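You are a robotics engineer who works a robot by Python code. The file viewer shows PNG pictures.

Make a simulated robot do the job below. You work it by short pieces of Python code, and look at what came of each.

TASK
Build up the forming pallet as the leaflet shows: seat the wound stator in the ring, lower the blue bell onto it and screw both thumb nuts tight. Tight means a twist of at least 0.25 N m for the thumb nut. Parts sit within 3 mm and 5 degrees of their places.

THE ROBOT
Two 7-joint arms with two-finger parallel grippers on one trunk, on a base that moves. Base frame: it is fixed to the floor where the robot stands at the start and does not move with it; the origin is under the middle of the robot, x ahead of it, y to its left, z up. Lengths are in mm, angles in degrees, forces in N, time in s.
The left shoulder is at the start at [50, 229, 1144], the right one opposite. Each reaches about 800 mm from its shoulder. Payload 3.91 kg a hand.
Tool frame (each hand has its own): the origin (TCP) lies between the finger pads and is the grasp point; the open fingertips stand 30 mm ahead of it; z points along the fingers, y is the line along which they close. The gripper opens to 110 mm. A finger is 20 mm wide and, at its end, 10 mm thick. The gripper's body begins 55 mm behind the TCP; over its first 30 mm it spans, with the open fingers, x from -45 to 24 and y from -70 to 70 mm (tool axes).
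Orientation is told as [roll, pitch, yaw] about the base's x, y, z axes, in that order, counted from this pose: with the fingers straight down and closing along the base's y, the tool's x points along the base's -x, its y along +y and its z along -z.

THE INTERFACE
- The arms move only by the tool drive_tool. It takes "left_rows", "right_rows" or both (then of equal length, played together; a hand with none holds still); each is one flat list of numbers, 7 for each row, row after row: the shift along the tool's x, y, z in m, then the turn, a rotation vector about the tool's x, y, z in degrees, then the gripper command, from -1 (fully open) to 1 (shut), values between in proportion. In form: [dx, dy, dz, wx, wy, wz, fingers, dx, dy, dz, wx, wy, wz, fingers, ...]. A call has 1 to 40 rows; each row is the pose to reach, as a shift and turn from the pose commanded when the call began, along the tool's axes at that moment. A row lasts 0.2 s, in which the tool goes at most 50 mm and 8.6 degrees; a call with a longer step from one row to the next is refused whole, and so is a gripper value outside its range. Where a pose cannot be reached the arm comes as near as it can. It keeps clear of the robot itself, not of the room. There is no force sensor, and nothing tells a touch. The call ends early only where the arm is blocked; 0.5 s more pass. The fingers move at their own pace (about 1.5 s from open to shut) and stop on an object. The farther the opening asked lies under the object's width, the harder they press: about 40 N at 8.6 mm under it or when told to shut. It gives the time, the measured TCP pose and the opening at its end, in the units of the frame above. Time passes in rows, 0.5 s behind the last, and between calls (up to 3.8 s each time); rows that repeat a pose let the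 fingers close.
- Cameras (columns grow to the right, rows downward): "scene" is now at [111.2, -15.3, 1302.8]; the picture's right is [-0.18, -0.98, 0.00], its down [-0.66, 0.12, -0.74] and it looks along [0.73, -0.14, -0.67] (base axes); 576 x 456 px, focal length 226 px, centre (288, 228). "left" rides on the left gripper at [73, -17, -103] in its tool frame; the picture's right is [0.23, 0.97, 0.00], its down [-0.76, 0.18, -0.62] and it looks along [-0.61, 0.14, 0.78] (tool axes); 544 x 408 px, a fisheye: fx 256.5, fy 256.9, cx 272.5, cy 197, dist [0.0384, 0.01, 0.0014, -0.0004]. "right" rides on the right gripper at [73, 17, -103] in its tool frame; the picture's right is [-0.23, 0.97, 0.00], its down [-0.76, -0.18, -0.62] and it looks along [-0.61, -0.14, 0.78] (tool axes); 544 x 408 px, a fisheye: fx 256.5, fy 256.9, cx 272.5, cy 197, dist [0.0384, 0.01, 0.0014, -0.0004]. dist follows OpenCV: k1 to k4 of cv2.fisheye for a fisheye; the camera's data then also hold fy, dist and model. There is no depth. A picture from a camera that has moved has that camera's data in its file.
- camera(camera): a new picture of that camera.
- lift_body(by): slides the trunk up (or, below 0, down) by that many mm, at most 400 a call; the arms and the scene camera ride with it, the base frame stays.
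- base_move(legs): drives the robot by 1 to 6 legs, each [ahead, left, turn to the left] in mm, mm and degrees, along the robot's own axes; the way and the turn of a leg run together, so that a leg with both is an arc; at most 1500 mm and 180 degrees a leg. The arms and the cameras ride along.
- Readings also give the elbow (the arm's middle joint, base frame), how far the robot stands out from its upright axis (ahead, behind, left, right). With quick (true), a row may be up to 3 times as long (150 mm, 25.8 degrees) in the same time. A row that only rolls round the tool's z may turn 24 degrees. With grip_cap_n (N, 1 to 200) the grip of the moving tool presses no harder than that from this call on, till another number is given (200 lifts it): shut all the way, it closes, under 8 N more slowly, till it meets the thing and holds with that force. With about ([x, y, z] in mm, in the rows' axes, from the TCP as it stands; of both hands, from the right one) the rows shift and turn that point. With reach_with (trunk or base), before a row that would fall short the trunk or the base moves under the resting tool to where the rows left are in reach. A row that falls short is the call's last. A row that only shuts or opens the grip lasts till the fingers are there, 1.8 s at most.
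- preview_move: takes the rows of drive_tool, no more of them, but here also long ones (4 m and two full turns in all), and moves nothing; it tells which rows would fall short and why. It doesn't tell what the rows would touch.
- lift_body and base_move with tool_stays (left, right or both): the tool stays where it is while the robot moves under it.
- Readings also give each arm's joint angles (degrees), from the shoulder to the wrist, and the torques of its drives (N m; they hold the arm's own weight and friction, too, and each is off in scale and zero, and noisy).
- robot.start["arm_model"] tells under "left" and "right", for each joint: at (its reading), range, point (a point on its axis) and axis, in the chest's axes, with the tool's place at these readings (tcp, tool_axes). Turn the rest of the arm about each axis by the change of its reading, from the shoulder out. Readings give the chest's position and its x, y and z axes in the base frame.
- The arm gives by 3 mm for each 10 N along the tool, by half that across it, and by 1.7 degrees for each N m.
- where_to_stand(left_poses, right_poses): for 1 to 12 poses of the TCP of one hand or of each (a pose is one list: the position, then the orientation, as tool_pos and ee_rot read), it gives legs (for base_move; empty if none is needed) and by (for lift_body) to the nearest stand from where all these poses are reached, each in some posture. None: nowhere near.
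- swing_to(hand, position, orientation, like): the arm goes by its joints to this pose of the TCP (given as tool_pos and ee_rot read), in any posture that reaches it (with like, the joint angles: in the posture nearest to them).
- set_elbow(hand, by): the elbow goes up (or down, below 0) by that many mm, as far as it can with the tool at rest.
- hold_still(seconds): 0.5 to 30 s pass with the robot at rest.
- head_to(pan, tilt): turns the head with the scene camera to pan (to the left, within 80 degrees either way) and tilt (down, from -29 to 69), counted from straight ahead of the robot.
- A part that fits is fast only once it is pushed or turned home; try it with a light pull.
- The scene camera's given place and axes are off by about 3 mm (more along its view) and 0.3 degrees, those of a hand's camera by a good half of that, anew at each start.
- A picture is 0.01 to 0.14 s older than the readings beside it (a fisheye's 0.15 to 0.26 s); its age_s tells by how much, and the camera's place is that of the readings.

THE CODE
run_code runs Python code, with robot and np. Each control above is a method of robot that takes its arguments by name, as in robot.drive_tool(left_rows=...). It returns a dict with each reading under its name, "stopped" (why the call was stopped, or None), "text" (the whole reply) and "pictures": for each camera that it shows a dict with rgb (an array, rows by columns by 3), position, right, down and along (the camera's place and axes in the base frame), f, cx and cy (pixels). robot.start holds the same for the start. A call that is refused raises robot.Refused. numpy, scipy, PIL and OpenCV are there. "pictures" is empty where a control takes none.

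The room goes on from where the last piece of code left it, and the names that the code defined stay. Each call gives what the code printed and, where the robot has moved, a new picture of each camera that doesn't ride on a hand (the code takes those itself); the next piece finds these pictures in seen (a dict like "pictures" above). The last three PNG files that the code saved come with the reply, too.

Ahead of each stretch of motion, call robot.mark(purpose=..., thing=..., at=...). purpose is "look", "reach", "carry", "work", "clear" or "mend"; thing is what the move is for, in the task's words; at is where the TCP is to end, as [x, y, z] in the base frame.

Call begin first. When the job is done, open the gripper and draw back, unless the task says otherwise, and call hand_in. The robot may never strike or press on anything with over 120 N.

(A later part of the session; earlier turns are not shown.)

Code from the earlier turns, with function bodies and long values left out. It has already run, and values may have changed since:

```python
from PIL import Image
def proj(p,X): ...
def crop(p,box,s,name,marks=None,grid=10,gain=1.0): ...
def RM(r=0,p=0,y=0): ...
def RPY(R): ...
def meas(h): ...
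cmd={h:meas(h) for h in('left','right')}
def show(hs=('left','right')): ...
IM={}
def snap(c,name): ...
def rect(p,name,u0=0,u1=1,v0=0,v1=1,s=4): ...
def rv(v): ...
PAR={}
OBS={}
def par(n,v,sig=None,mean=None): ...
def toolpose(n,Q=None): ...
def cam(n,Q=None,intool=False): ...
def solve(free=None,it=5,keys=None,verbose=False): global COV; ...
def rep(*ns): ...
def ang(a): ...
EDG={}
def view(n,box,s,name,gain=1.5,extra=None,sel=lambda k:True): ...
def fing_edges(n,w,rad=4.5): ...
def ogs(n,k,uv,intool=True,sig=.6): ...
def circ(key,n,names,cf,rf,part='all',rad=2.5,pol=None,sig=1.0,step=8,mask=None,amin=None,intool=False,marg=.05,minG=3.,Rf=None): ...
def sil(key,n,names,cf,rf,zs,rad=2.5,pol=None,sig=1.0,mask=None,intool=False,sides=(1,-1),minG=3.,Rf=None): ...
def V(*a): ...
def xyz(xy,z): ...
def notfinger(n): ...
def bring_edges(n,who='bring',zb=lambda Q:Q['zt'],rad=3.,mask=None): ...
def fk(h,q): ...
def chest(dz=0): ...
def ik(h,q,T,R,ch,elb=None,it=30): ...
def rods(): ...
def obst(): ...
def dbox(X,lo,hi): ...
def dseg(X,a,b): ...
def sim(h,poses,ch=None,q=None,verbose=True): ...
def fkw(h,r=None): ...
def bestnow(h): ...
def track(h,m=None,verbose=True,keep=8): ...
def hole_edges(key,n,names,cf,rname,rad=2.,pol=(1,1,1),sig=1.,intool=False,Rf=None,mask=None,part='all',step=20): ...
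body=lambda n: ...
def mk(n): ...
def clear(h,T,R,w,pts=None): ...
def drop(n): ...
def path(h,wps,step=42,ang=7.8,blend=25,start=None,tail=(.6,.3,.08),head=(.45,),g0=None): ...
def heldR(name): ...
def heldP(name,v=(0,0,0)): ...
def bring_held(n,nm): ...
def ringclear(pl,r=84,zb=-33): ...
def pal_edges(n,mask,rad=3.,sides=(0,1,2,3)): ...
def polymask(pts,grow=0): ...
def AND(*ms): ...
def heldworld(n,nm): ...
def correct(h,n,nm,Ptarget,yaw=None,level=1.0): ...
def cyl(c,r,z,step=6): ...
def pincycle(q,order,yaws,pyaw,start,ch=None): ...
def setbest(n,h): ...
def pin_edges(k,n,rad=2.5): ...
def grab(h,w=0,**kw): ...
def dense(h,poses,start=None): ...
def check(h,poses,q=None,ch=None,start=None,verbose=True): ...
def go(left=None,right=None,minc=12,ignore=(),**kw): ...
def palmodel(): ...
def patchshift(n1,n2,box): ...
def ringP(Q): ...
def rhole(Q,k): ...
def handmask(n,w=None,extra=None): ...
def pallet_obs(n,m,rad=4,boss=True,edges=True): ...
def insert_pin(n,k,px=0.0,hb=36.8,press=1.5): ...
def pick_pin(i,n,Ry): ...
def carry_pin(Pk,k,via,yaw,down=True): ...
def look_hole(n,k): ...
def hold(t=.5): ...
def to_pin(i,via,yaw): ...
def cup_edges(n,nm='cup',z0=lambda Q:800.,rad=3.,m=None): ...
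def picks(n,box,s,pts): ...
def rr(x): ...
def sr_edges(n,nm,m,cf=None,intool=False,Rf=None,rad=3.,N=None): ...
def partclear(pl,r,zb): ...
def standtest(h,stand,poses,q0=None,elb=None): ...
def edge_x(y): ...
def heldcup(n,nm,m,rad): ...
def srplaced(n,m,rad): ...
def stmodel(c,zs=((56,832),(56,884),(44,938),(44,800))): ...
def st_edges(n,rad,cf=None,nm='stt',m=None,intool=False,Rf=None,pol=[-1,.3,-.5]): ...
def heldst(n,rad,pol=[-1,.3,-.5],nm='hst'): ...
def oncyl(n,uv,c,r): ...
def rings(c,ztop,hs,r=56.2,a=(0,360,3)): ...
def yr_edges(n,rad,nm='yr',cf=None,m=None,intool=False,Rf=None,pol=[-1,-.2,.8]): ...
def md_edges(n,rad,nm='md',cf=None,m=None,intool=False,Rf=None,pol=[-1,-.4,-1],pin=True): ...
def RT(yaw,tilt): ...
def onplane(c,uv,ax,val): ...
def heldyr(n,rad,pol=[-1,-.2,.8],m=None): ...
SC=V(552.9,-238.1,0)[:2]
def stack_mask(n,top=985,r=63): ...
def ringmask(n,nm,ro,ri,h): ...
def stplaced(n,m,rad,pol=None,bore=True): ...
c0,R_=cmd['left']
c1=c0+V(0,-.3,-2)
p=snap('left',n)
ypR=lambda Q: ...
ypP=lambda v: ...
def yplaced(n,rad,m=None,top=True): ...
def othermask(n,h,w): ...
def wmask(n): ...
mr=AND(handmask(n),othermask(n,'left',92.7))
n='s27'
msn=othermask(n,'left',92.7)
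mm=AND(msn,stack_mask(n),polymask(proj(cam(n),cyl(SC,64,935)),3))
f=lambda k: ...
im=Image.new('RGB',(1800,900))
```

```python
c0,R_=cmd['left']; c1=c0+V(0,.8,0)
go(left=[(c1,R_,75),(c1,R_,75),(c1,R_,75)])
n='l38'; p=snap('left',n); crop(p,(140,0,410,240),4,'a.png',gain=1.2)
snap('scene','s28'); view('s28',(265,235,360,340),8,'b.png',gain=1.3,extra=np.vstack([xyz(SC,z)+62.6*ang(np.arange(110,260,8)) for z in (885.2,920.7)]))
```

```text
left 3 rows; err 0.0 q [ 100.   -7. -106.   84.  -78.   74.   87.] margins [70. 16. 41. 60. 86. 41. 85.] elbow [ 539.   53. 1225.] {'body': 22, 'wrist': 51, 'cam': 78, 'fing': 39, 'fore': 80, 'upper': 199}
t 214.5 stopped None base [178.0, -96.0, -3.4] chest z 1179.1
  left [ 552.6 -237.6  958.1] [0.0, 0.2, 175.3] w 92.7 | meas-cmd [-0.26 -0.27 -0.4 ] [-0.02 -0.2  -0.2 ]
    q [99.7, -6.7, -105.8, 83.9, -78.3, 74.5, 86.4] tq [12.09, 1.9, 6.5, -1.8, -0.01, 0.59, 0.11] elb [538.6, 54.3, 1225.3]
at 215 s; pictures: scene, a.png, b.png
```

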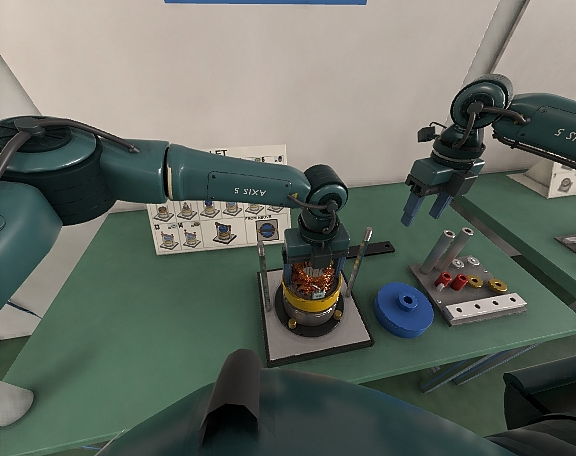

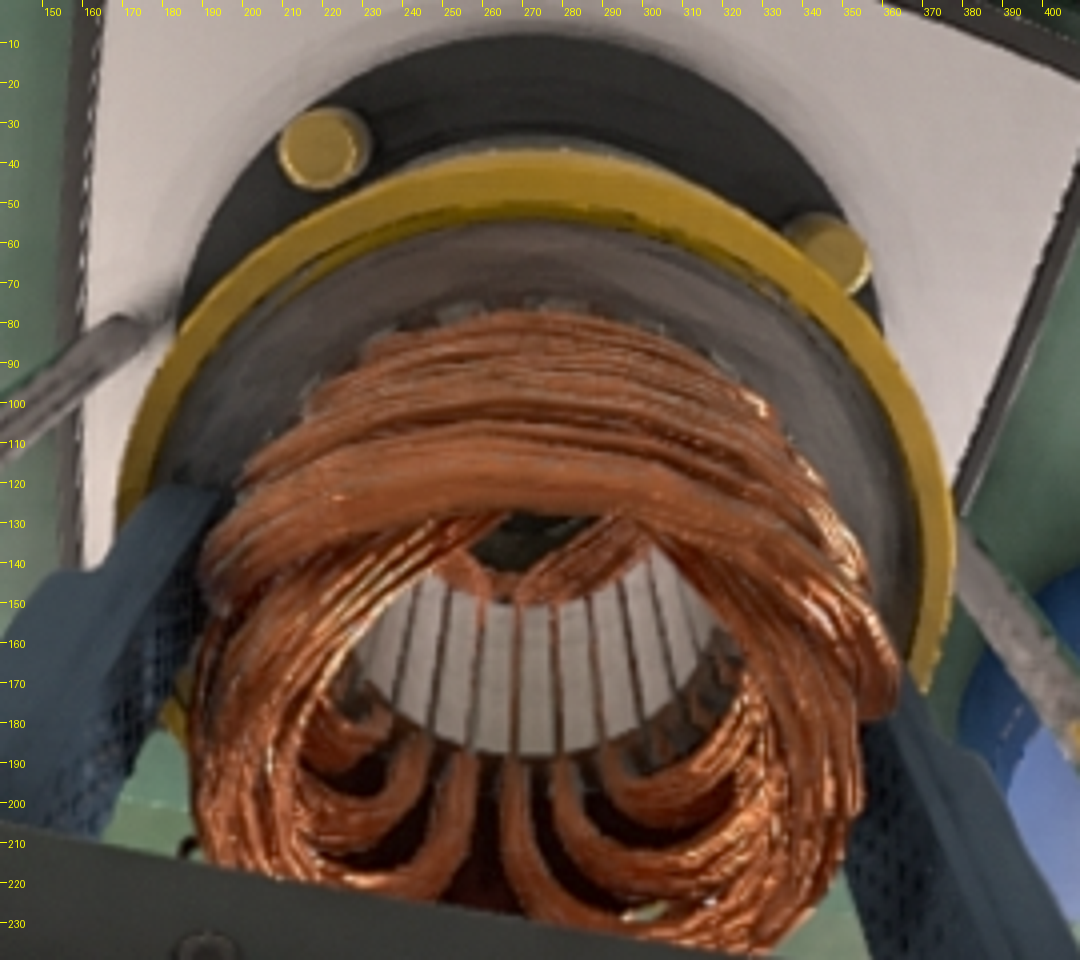

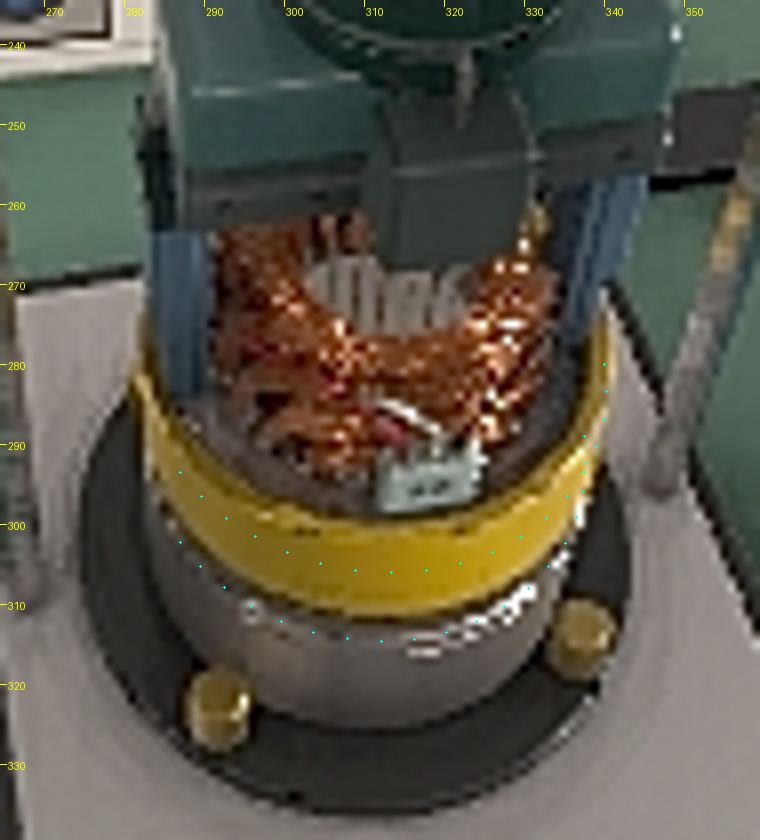

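```python
robot.mark(purpose='work',thing='yellow ring',at=[552.6,-237.6,958])
c0,R_=cmd['left']; c1=c0+V(0,-.5,0); R2=RM(0,0,168.5)
go(left=[(c1,R_,97),(c1,R_,97),(c1,RM(0,0,172),97),(c1,R2,97),(c1,R2,97),(c1,R2,70)])
n='l39'; p=snap('left',n); crop(p,(140,0,410,240),4,'a.png',gain=1.2)
snap('scene','s29'); view('s29',(265,235,360,340),8,'b.png',gain=1.3,extra=np.vstack([xyz(SC,z)+62.6*ang(np.arange(110,260,8)) for z in (885.2,920.7)]))
```

```text
left 6 rows; err 0.0 q [  99.   -6. -105.   84.  -79.   75.   80.] margins [70. 16. 41. 60. 85. 40. 85.] elbow [ 539.   53. 1224.] {'body': 21, 'wrist': 51, 'cam': 79, 'fing': 28, 'fore': 80, 'upper': 197}
t 216.6 stopped None base [178.0, -95.9, -3.4] chest z 1179.1
  left [ 552.2 -237.3  958. ] [0.0, 0.0, 168.3] w 91.5 | meas-cmd [-0.66  0.53 -0.5 ] [ 0.   0.  -0.2]
    q [99.3, -6.7, -105.4, 83.9, -78.7, 74.8, 79.6] tq [11.1, 1.55, 6.06, -1.35, 0.02, 0.06, 0.07] elb [537.8, 52.6, 1223.0]
at 217 s; pictures: scene, a.png, b.png
```

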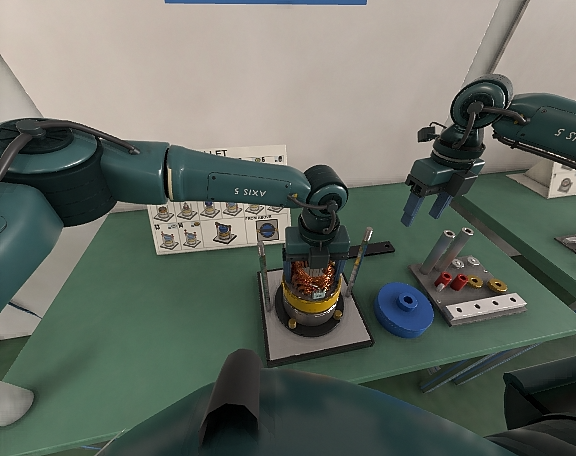

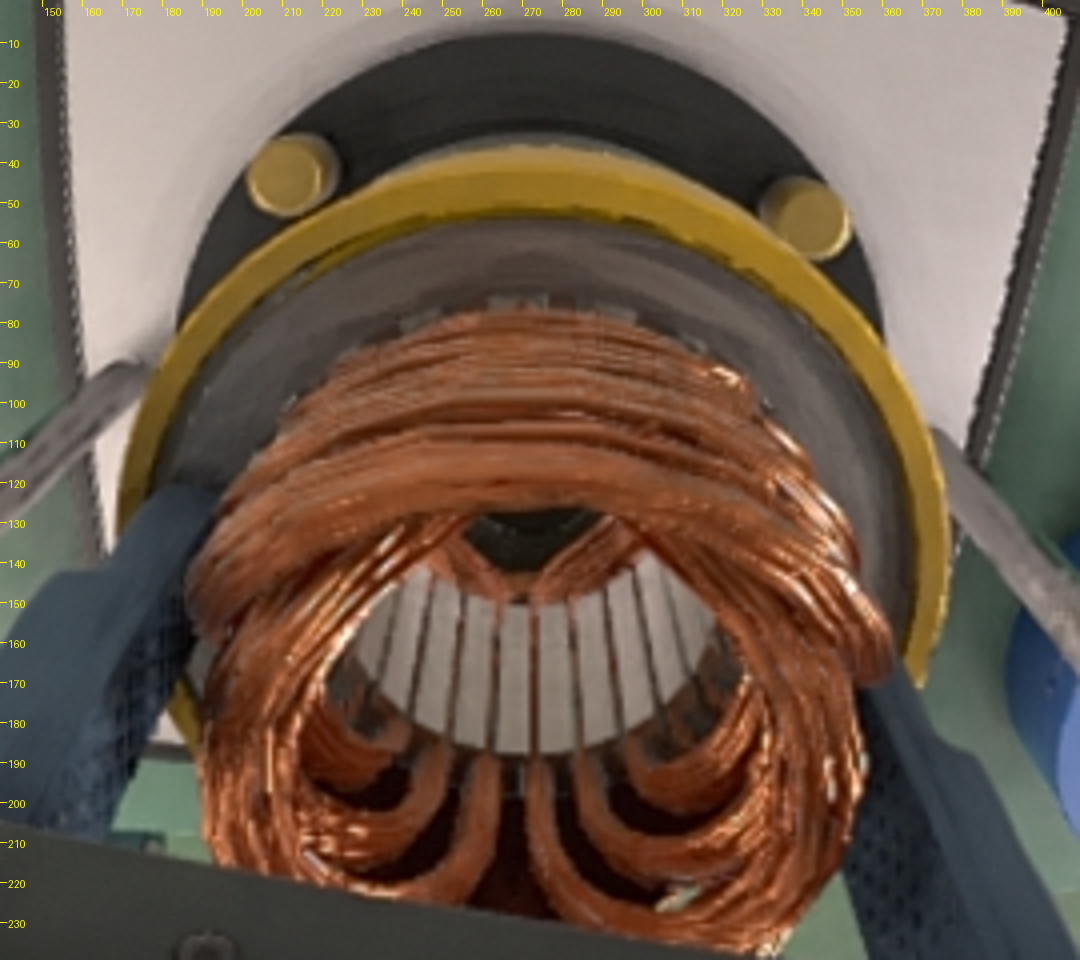

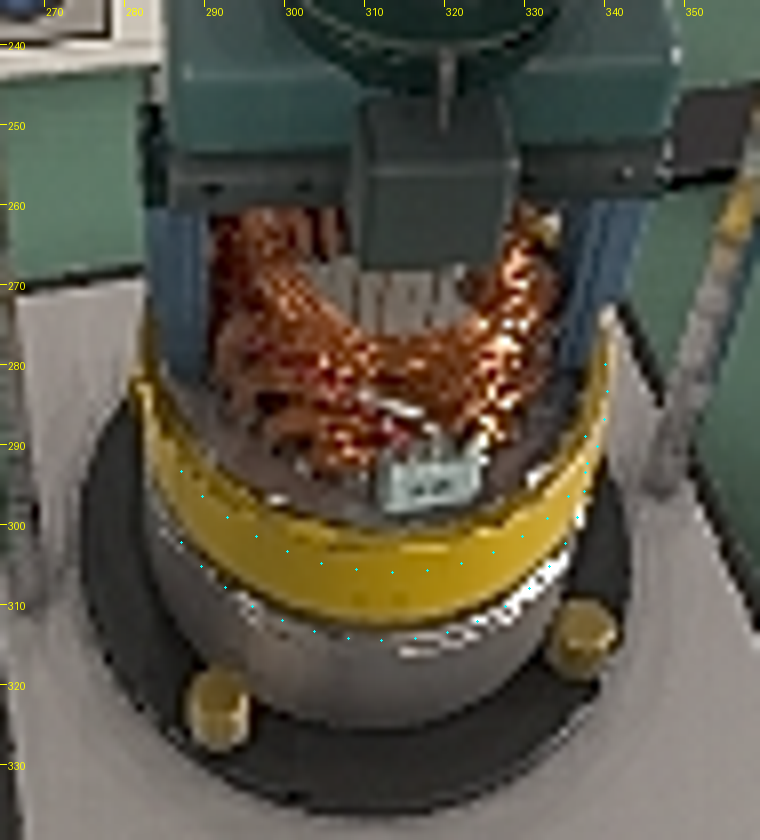

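```python
def fit_yp(nl,nr,ns,w,left=True):
    for k in [k for k in OBS if k[0][0]=='yp']: OBS.pop(k); EDG.pop(k,None)
    ms={}
    for n in (nl,nr,ns):
        if n is None: continue
        c=IM[n]['cam']; m=handmask(n) if c=='left' else AND(handmask(n),othermask(n,'left',w)) if c=='right' else othermask(n,'left',w)
        ms[n]=AND(m,wmask(n)); mm=AND(m,stack_mask(n),polymask(proj(cam(n),cyl(SC,64,935)),3))
        for rad in (3.5,2.5): pallet_obs(n,mm,rad,boss=False); solve(['n_'+n])
    for rad in (3.5,2,1.5):
        for n in ms: yplaced(n,rad,ms[n],top=IM[n]['cam']!='left')
        solve(['yp'])
    rep('yp')
snap('right','r46'); PAR['yp'][2]=894; fit_yp('l39','r46','s29',91.5)
f=lambda k:k[0][0]=='yp'
im=Image.new('RGB',(1800,900)); im.paste(view('s29',(275,260,350,325),11,None,sel=f,gain=1.2),(0,0)); im.paste(view('r46',(40,85,150,185),8,None,sel=f,gain=1.2),(850,0)); im.save('a.png')
view('l39',(150,20,400,200),5,'b.png',sel=f,gain=1.6)
a=rect(IM['lf2'],'c.png',0,.7,.33,.68,6)
```

```text
yp [ 553.31 -238.6   895.51   -1.59   -0.3 ] +- [0.68 0.58 0.59 0.9  0.86]
at 217 s; pictures: a.png, b.png, c.png
```

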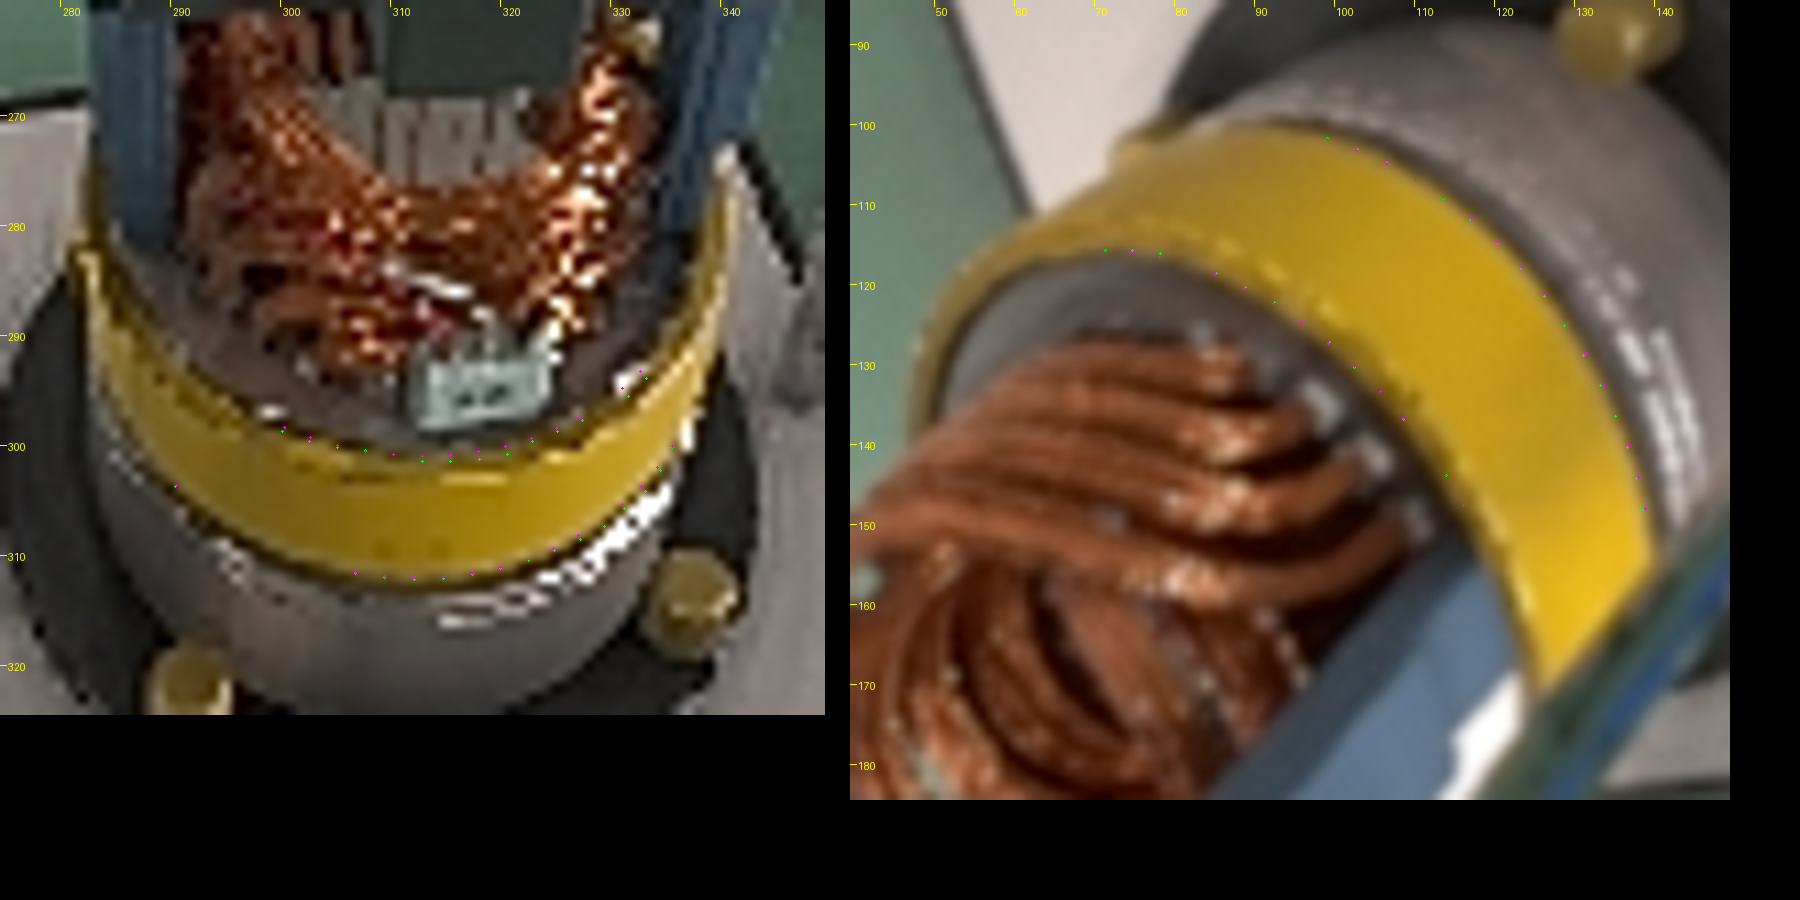

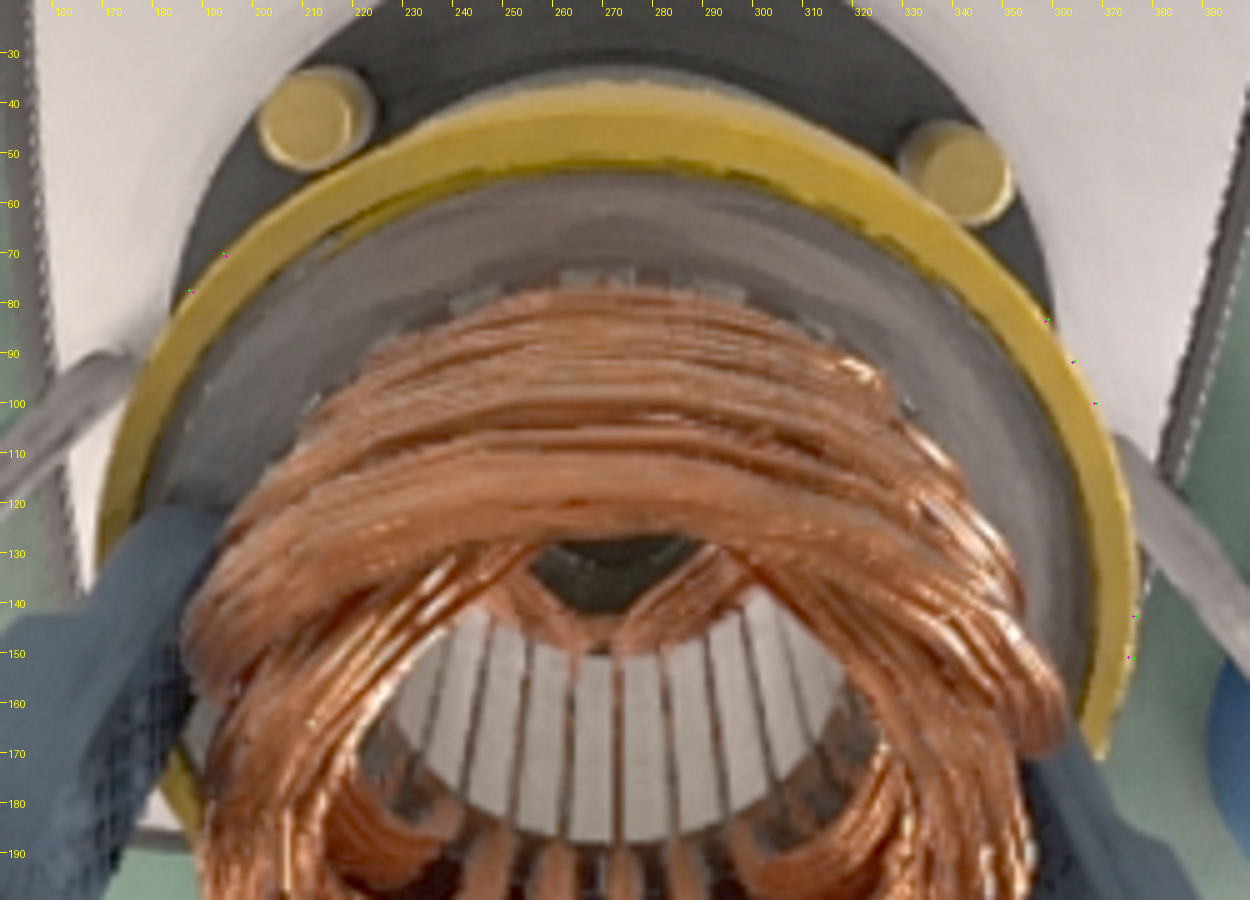

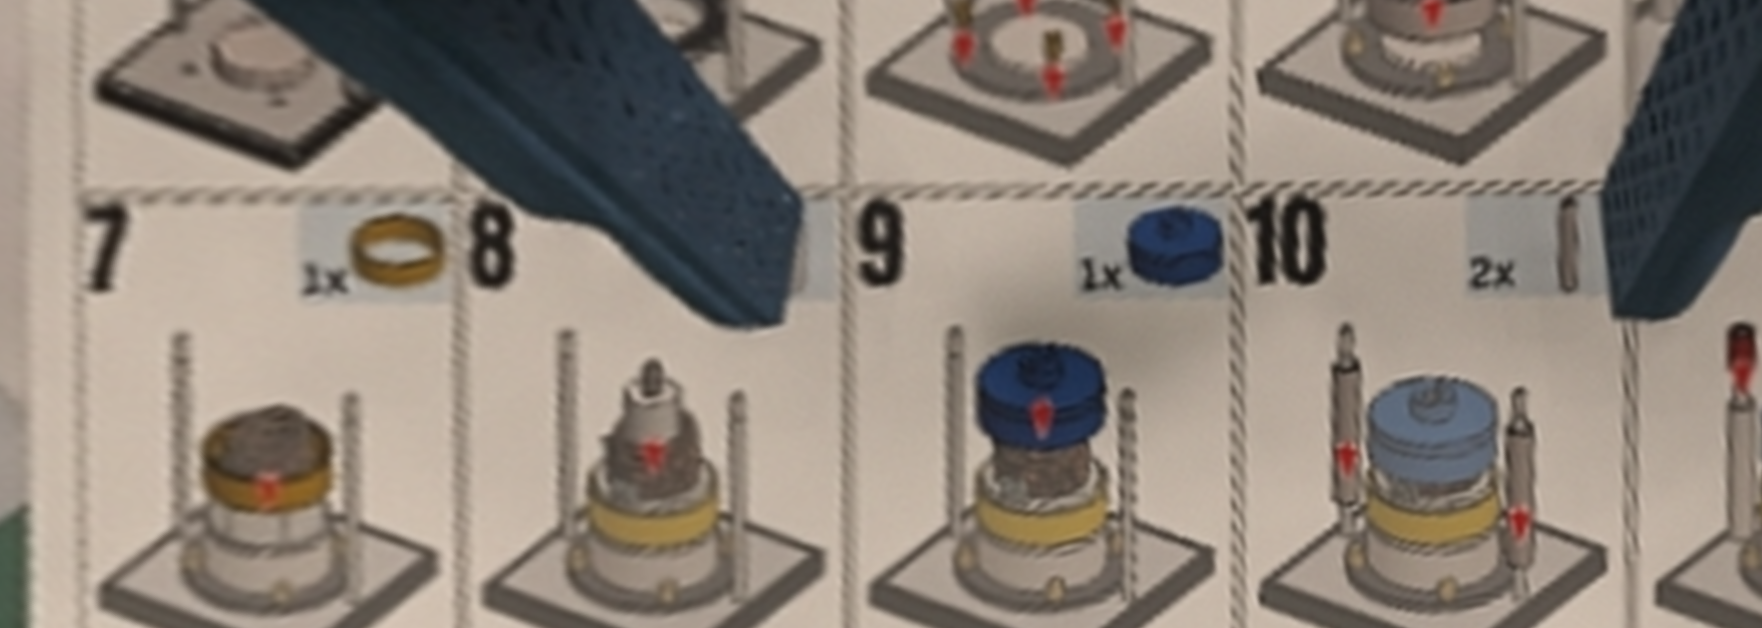

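```python
c0,R_=cmd['left']
go(left=[(c0,R_,91.7),(c0,R_,91.7),(c0+V(0,0,3),R_,91.7),(c0+V(0,0,7),R_,91.7),(c0+V(0,0,9),R_,91.7),(c0+V(0,0,9),R_,91.7)])
n='l40'; p=snap('left',n); crop(p,(140,0,410,240),4,'a.png',gain=1.2)
snap('scene','s30'); view('s30',(265,235,360,340),8,'b.png',gain=1.3,extra=np.vstack([xyz(SC,z)+62.6*ang(np.arange(110,260,8)) for z in (885.2,920.7)]))
snap('right','r47'); view('r47',(20,60,200,260),5,'c.png',extra=np.vstack([xyz(SC,z)+62.6*ang(np.arange(-150,30,8)) for z in (885.2,920.7)]),gain=1.2)
```

```text
left 6 rows; err 0.0 q [ 100.   -6. -105.   84.  -78.   76.   80.] margins [70. 16. 42. 60. 85. 39. 92.] elbow [ 539.   54. 1228.] {'body': 21, 'wrist': 51, 'cam': 83, 'fing': 30, 'fore': 80, 'upper': 197}
t 218.0 stopped None base [178.0, -96.0, -3.4] chest z 1178.2
  left [ 551.6 -237.9  960.7] [-0.8, -0.2, 168.1] w 92.7 | meas-cmd [-1.26 -0.07 -6.8 ] [ 0.82  0.03 -0.4 ]
    q [99.6, -7.1, -105.3, 83.5, -78.2, 75.7, 79.4] tq [16.75, 2.87, 9.65, -2.84, 0.21, 0.75, 0.09] elb [540.5, 49.8, 1224.5]
at 218 s; pictures: scene, a.png, b.png, c.png
```

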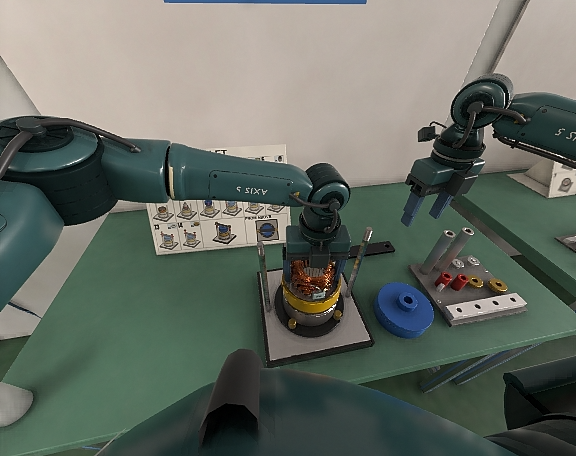

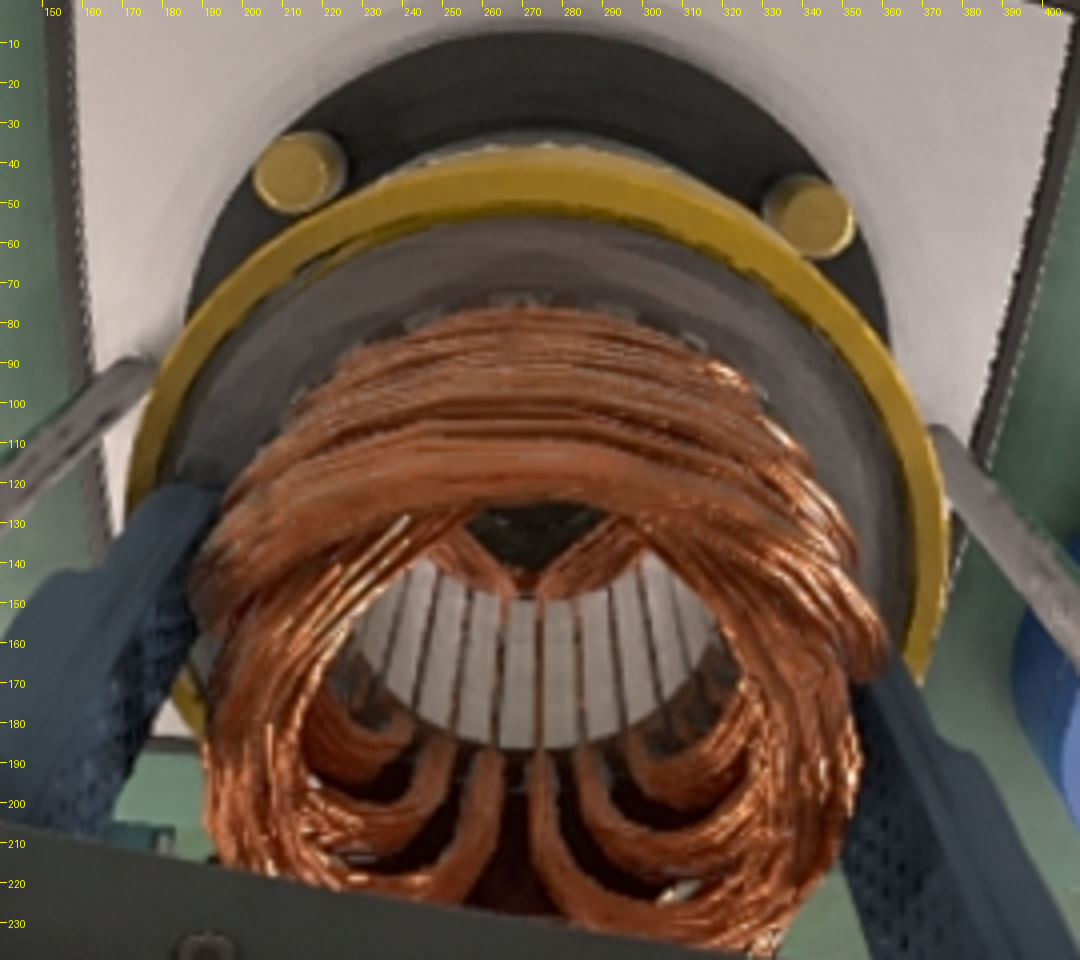

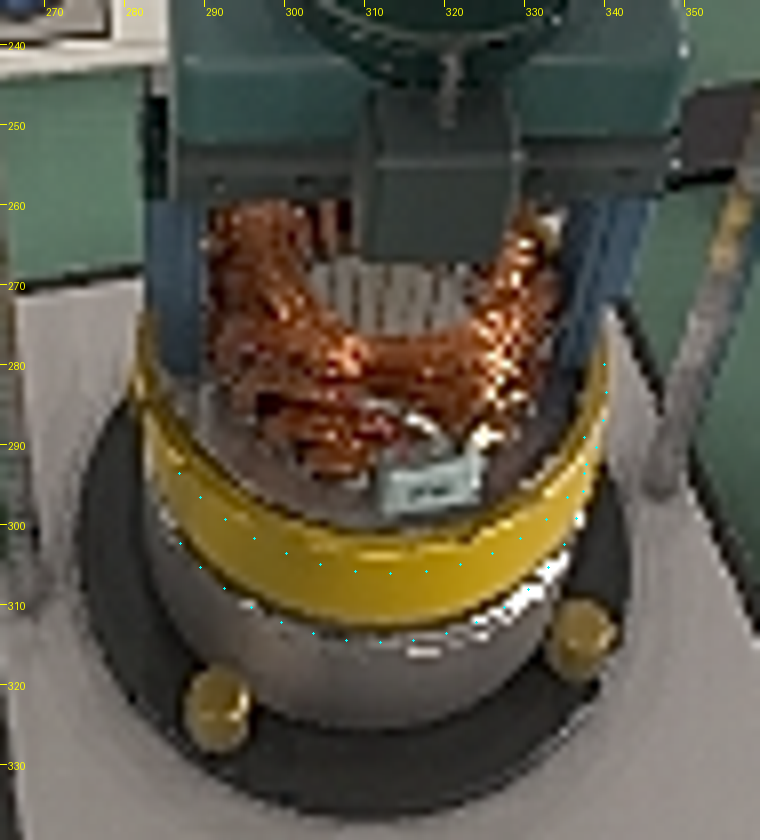

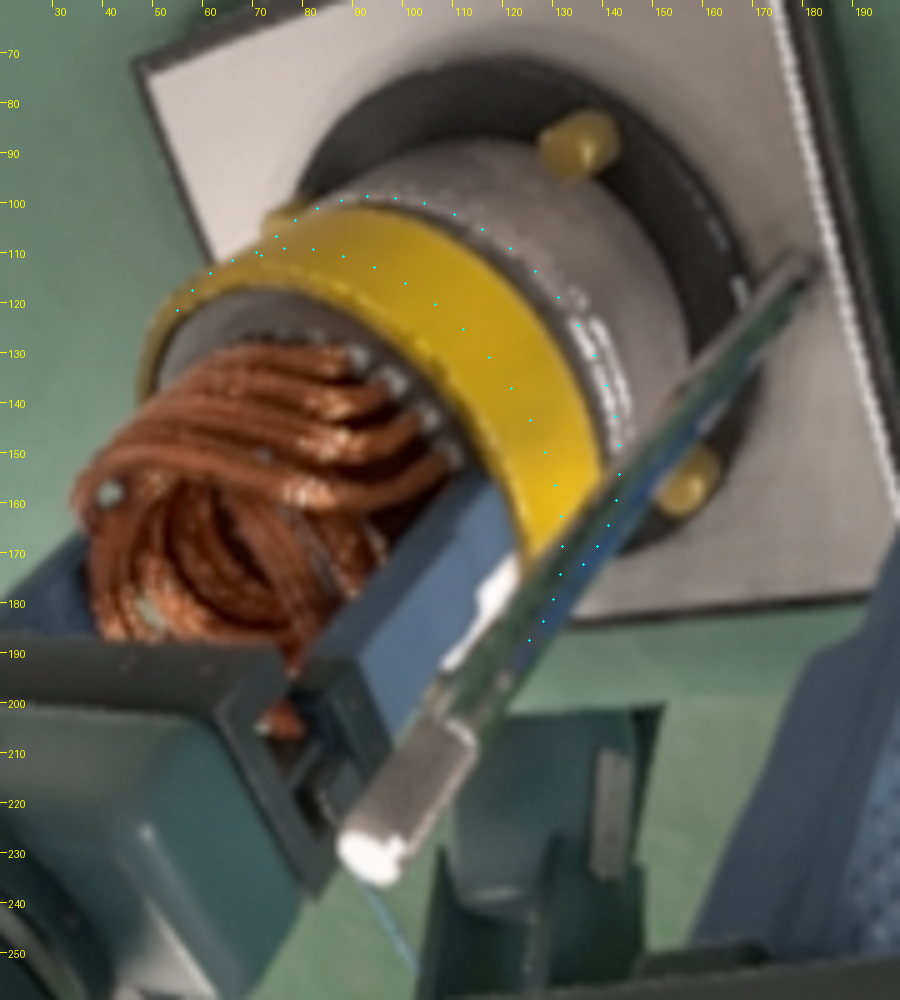

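```python
fit_yp('l40','r47','s30',92.7)
for b in [(50,112,85,130),(100,105,125,135),(120,140,138,165),(60,130,100,160),(128,82,145,96)]: print(b,patchshift('r46','r47',b),patchshift('r45','r46',b))
for b in [(308,288,326,299),(284,285,300,308),(325,285,338,306),(300,300,325,314),(286,317,297,329)]: print(b,patchshift('s29','s30',b),patchshift('s27','s29',b))
im=Image.new('RGB',(1800,1000))
for i,n in enumerate(('r45','r46','r47')): im.paste(crop(IM[n],(90,120,150,190),10,None,gain=1.3),(600*i,0))
for i,n in enumerate(('l37','l39','l40')): im.paste(crop(IM[n],(335,135,395,165+20),10,None,gain=1.8),(600*i,600))
im.save('a.png')
```

```text
yp [ 553.06 -238.12  895.27   -0.95   -0.48] +- [0.75 0.77 0.68 0.98 0.93]
(50, 112, 85, 130) [0.03 0.45] [ 0.01 -0.03]
(100, 105, 125, 135) [-0.46  0.55] [ 0.12 -0.  ]
(120, 140, 138, 165) [-0.08  0.24] [-0.01 -0.09]
(60, 130, 100, 160) [0.   0.97] [0.09 0.02]
(128, 82, 145, 96) [-0.05  0.39] [-0.04  0.01]
(308, 288, 326, 299) [0.01 0.01] [0.01 0.01]
(284, 285, 300, 308) [0.01 0.03] [0.   0.02]
(325, 285, 338, 306) [-0.    0.01] [0.02 0.  ]
(300, 300, 325, 314) [0.01 0.15] [-0.06  0.29]
(286, 317, 297, 329) [-0.01 -0.  ] [0.02 0.02]
at 218 s; pictures: a.png
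```

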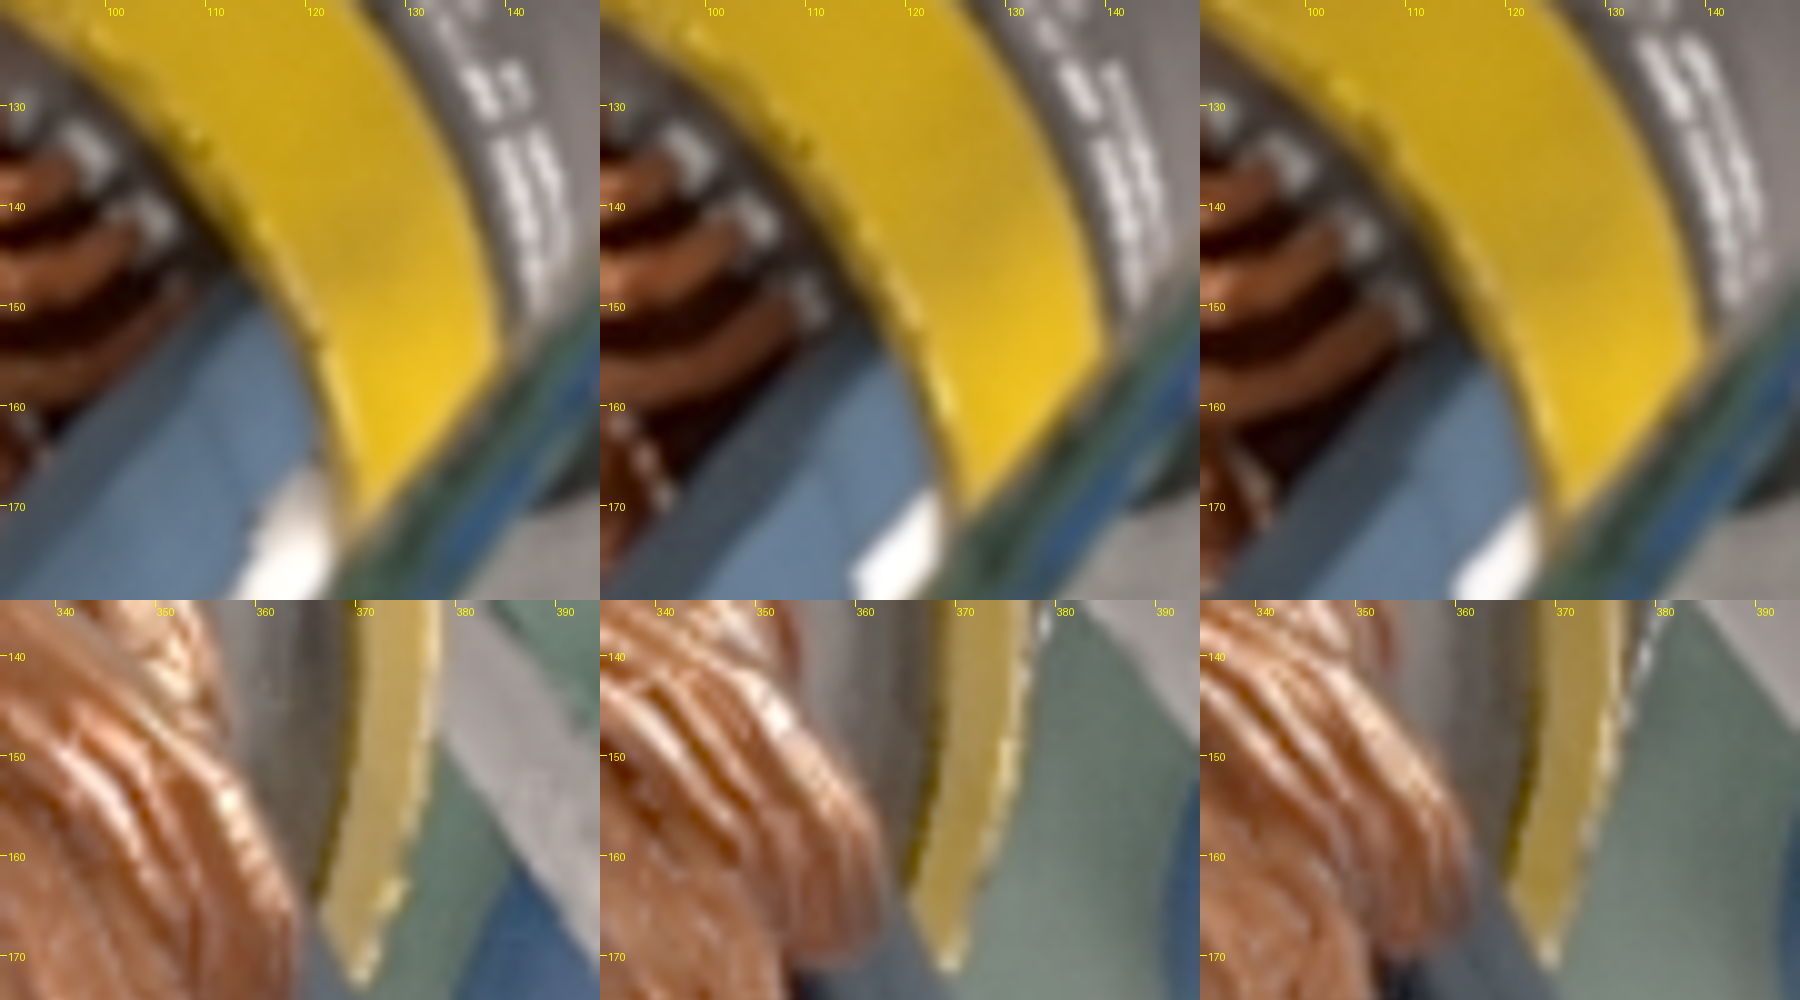

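```python
c0,R_=cmd['left']
go(left=[(c0+V(0,0,z),R_,91.7) for z in (1.5,3,4.5,6,6)])
n='l41'; p=snap('left',n); crop(p,(140,0,410,240),4,'a.png',gain=1.2)
snap('scene','s31'); view('s31',(265,235,360,340),8,'b.png',gain=1.3,extra=np.vstack([xyz(SC,z)+62.6*ang(np.arange(110,260,8)) for z in (885.2,920.7)]))
snap('right','r48'); view('r48',(20,60,200,260),5,'c.png',extra=np.vstack([xyz(SC,z)+62.6*ang(np.arange(-150,30,8)) for z in (885.2,920.7)]),gain=1.2)
```

```text
left 5 rows; err 0.0 q [ 101.   -6. -104.   84.  -77.   76.   79.] margins [69. 17. 43. 60. 86. 39. 93.] elbow [ 537.   55. 1230.] {'body': 21, 'wrist': 55, 'cam': 87, 'fing': 30, 'fore': 88, 'upper': 202}
t 219.4 stopped None base [178.0, -95.9, -3.4] chest z 1178.3
  left [ 553.1 -236.   965.4] [-1.0, -0.2, 168.3] w 93.0 | meas-cmd [ 0.24  1.83 -8.1 ] [ 1.02 -0.01 -0.2 ]
    q [100.2, -7.0, -104.9, 83.6, -77.9, 76.4, 79.4] tq [19.03, 2.48, 13.63, -3.51, 0.1, -0.47, 0.12] elb [536.3, 50.0, 1226.7]
at 219 s; pictures: scene, a.png, b.png, c.png
```

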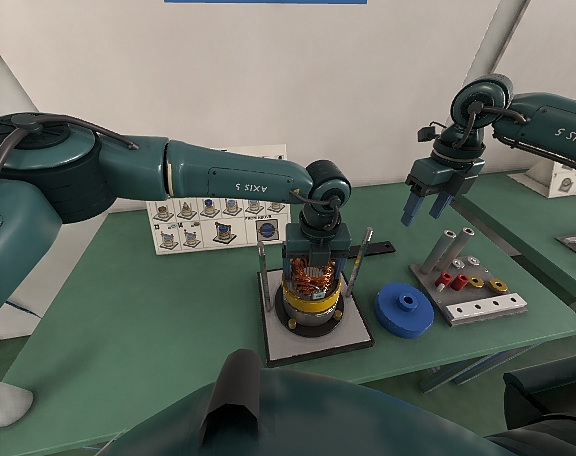

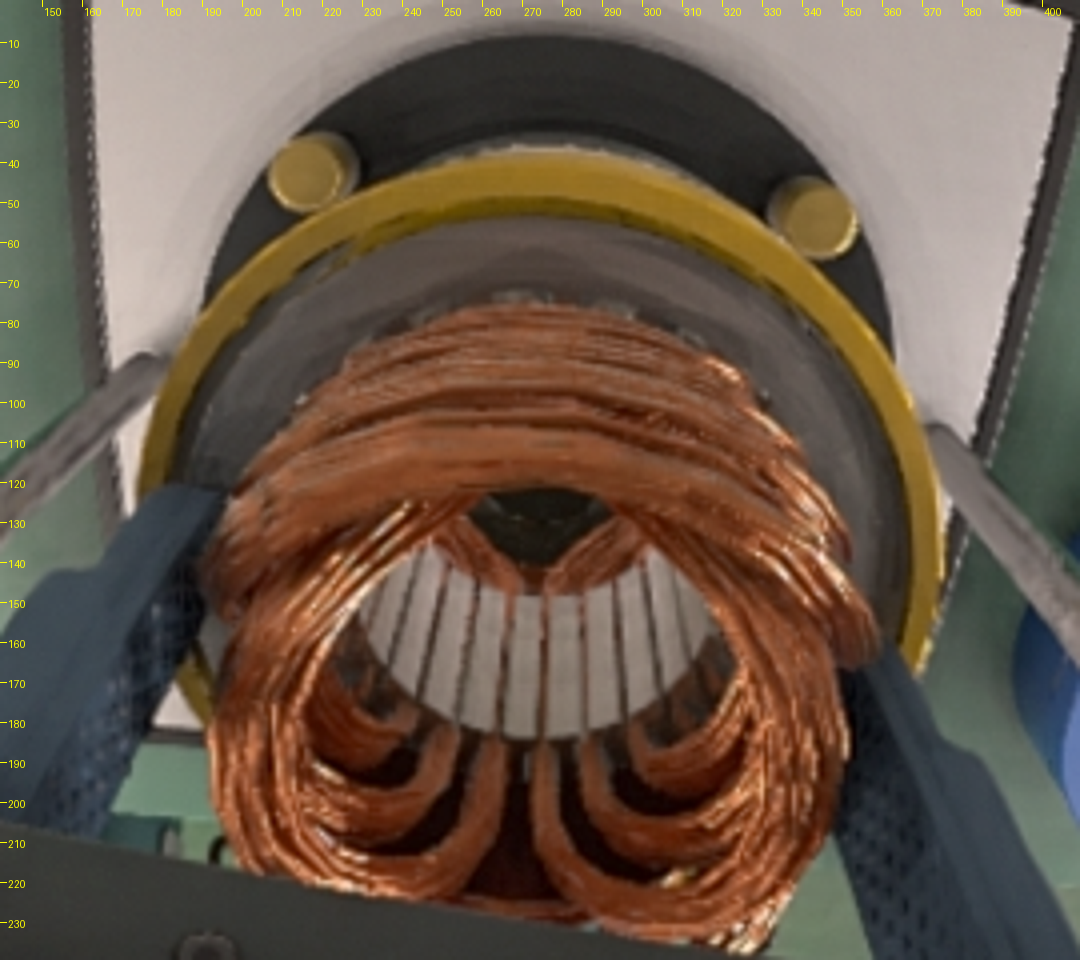

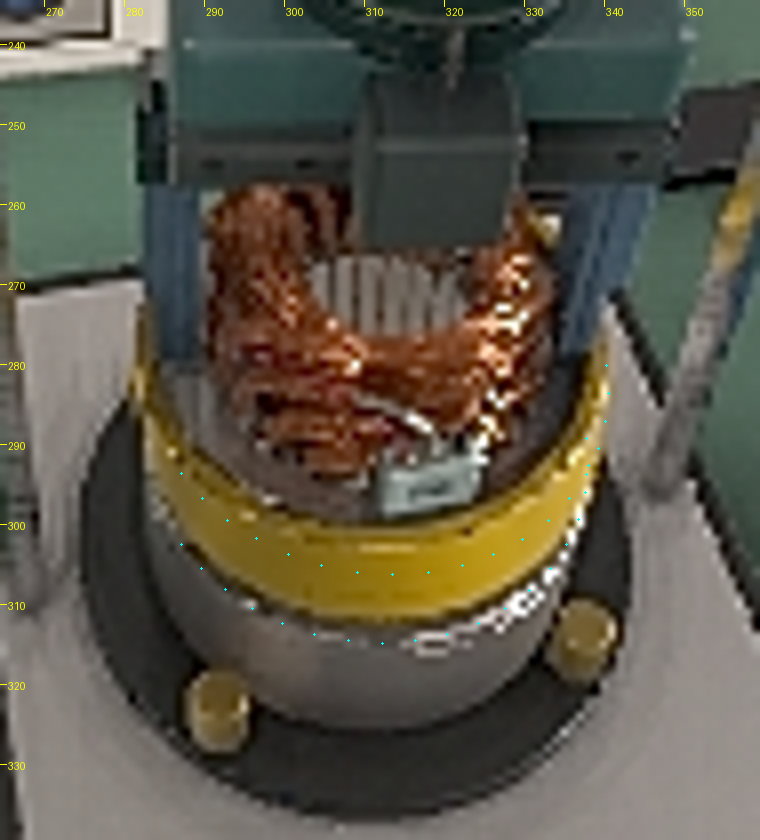

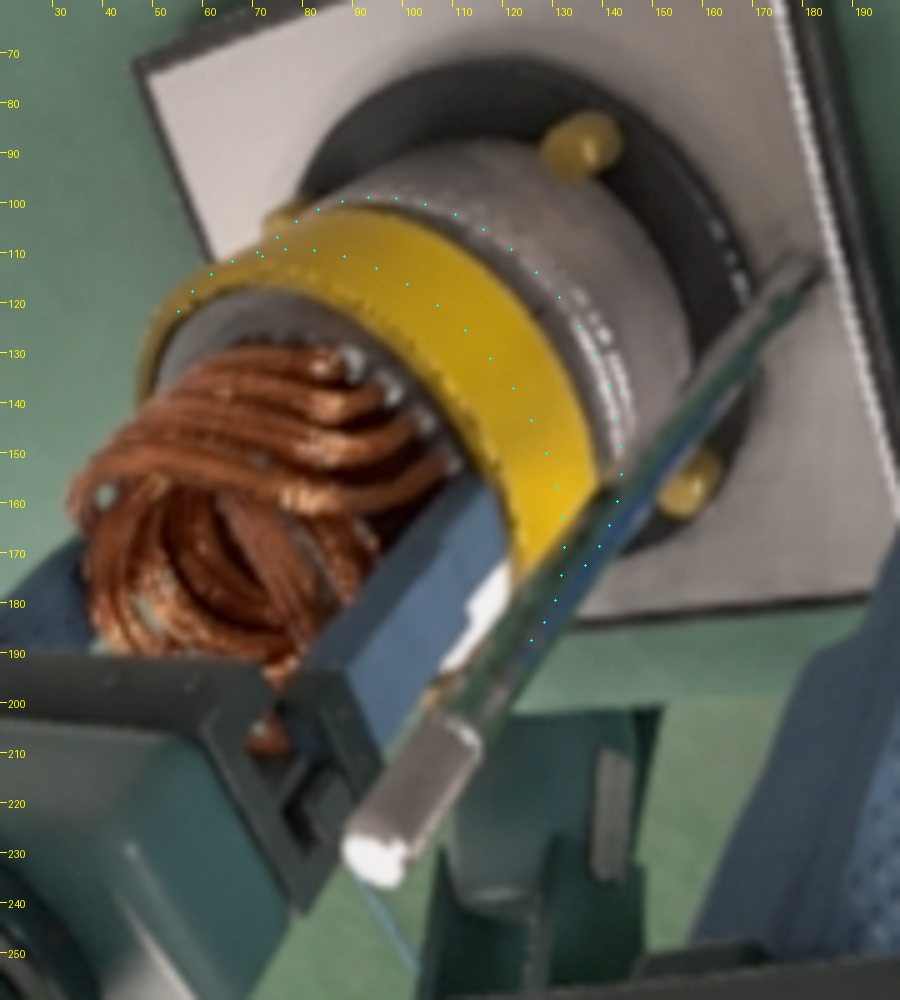

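```python
fit_yp('l41','r48','s31',93)
T,R=toolpose('l41'); print('tool',T,RPY(R)); 
tips=np.array([T+R@V(x,s*(46.5+y),30) for s in(1,-1) for x in(-10,10) for y in(0,10)]); print(np.round(tips,1))
yt=ypP(lambda Q:(0,0,35.5))(PAR)+57.3*ang(np.arange(0,360,6))@ypR(PAR).T; print('ring top z',yt[:,2].min(),yt[:,2].max(),np.arange(0,360,6)[yt[:,2].argmax()])
im=Image.new('RGB',(1800,1200))
im.paste(view('r48',(85,115,150,195),11,None,gain=1.4,extra=np.vstack([tips,yt]),sel=lambda k:False),(0,0))
im.paste(view('s31',(320,255,350,305),17,None,gain=1.4,extra=np.vstack([tips,yt]),sel=lambda k:False),(730,0))
im.paste(view('l41',(340,130,390,200),11,None,gain=1.9,extra=np.vstack([tips,yt]),sel=lambda k:False),(1250,0))
im.crop((0,0,1800,890)).save('a.png')
```

```text
yp [ 553.28 -237.97  896.77   -2.38    0.69] +- [0.68 0.67 0.66 1.02 0.92]
tool [ 551.83 -236.99  965.42] [ -0.94  -0.23 168.3 ]
[[ 532.6 -280.   934.7]
 [ 530.6 -289.8  934.5]
 [ 552.2 -284.   934.6]
 [ 550.1 -293.8  934.5]
 [ 551.4 -188.9  936.2]
 [ 553.5 -179.1  936.4]
 [ 571.  -193.   936.1]
 [ 573.1 -183.2  936.3]]
ring top z 929.7628353718976 934.7184423580629 252
at 219 s; pictures: a.png
```

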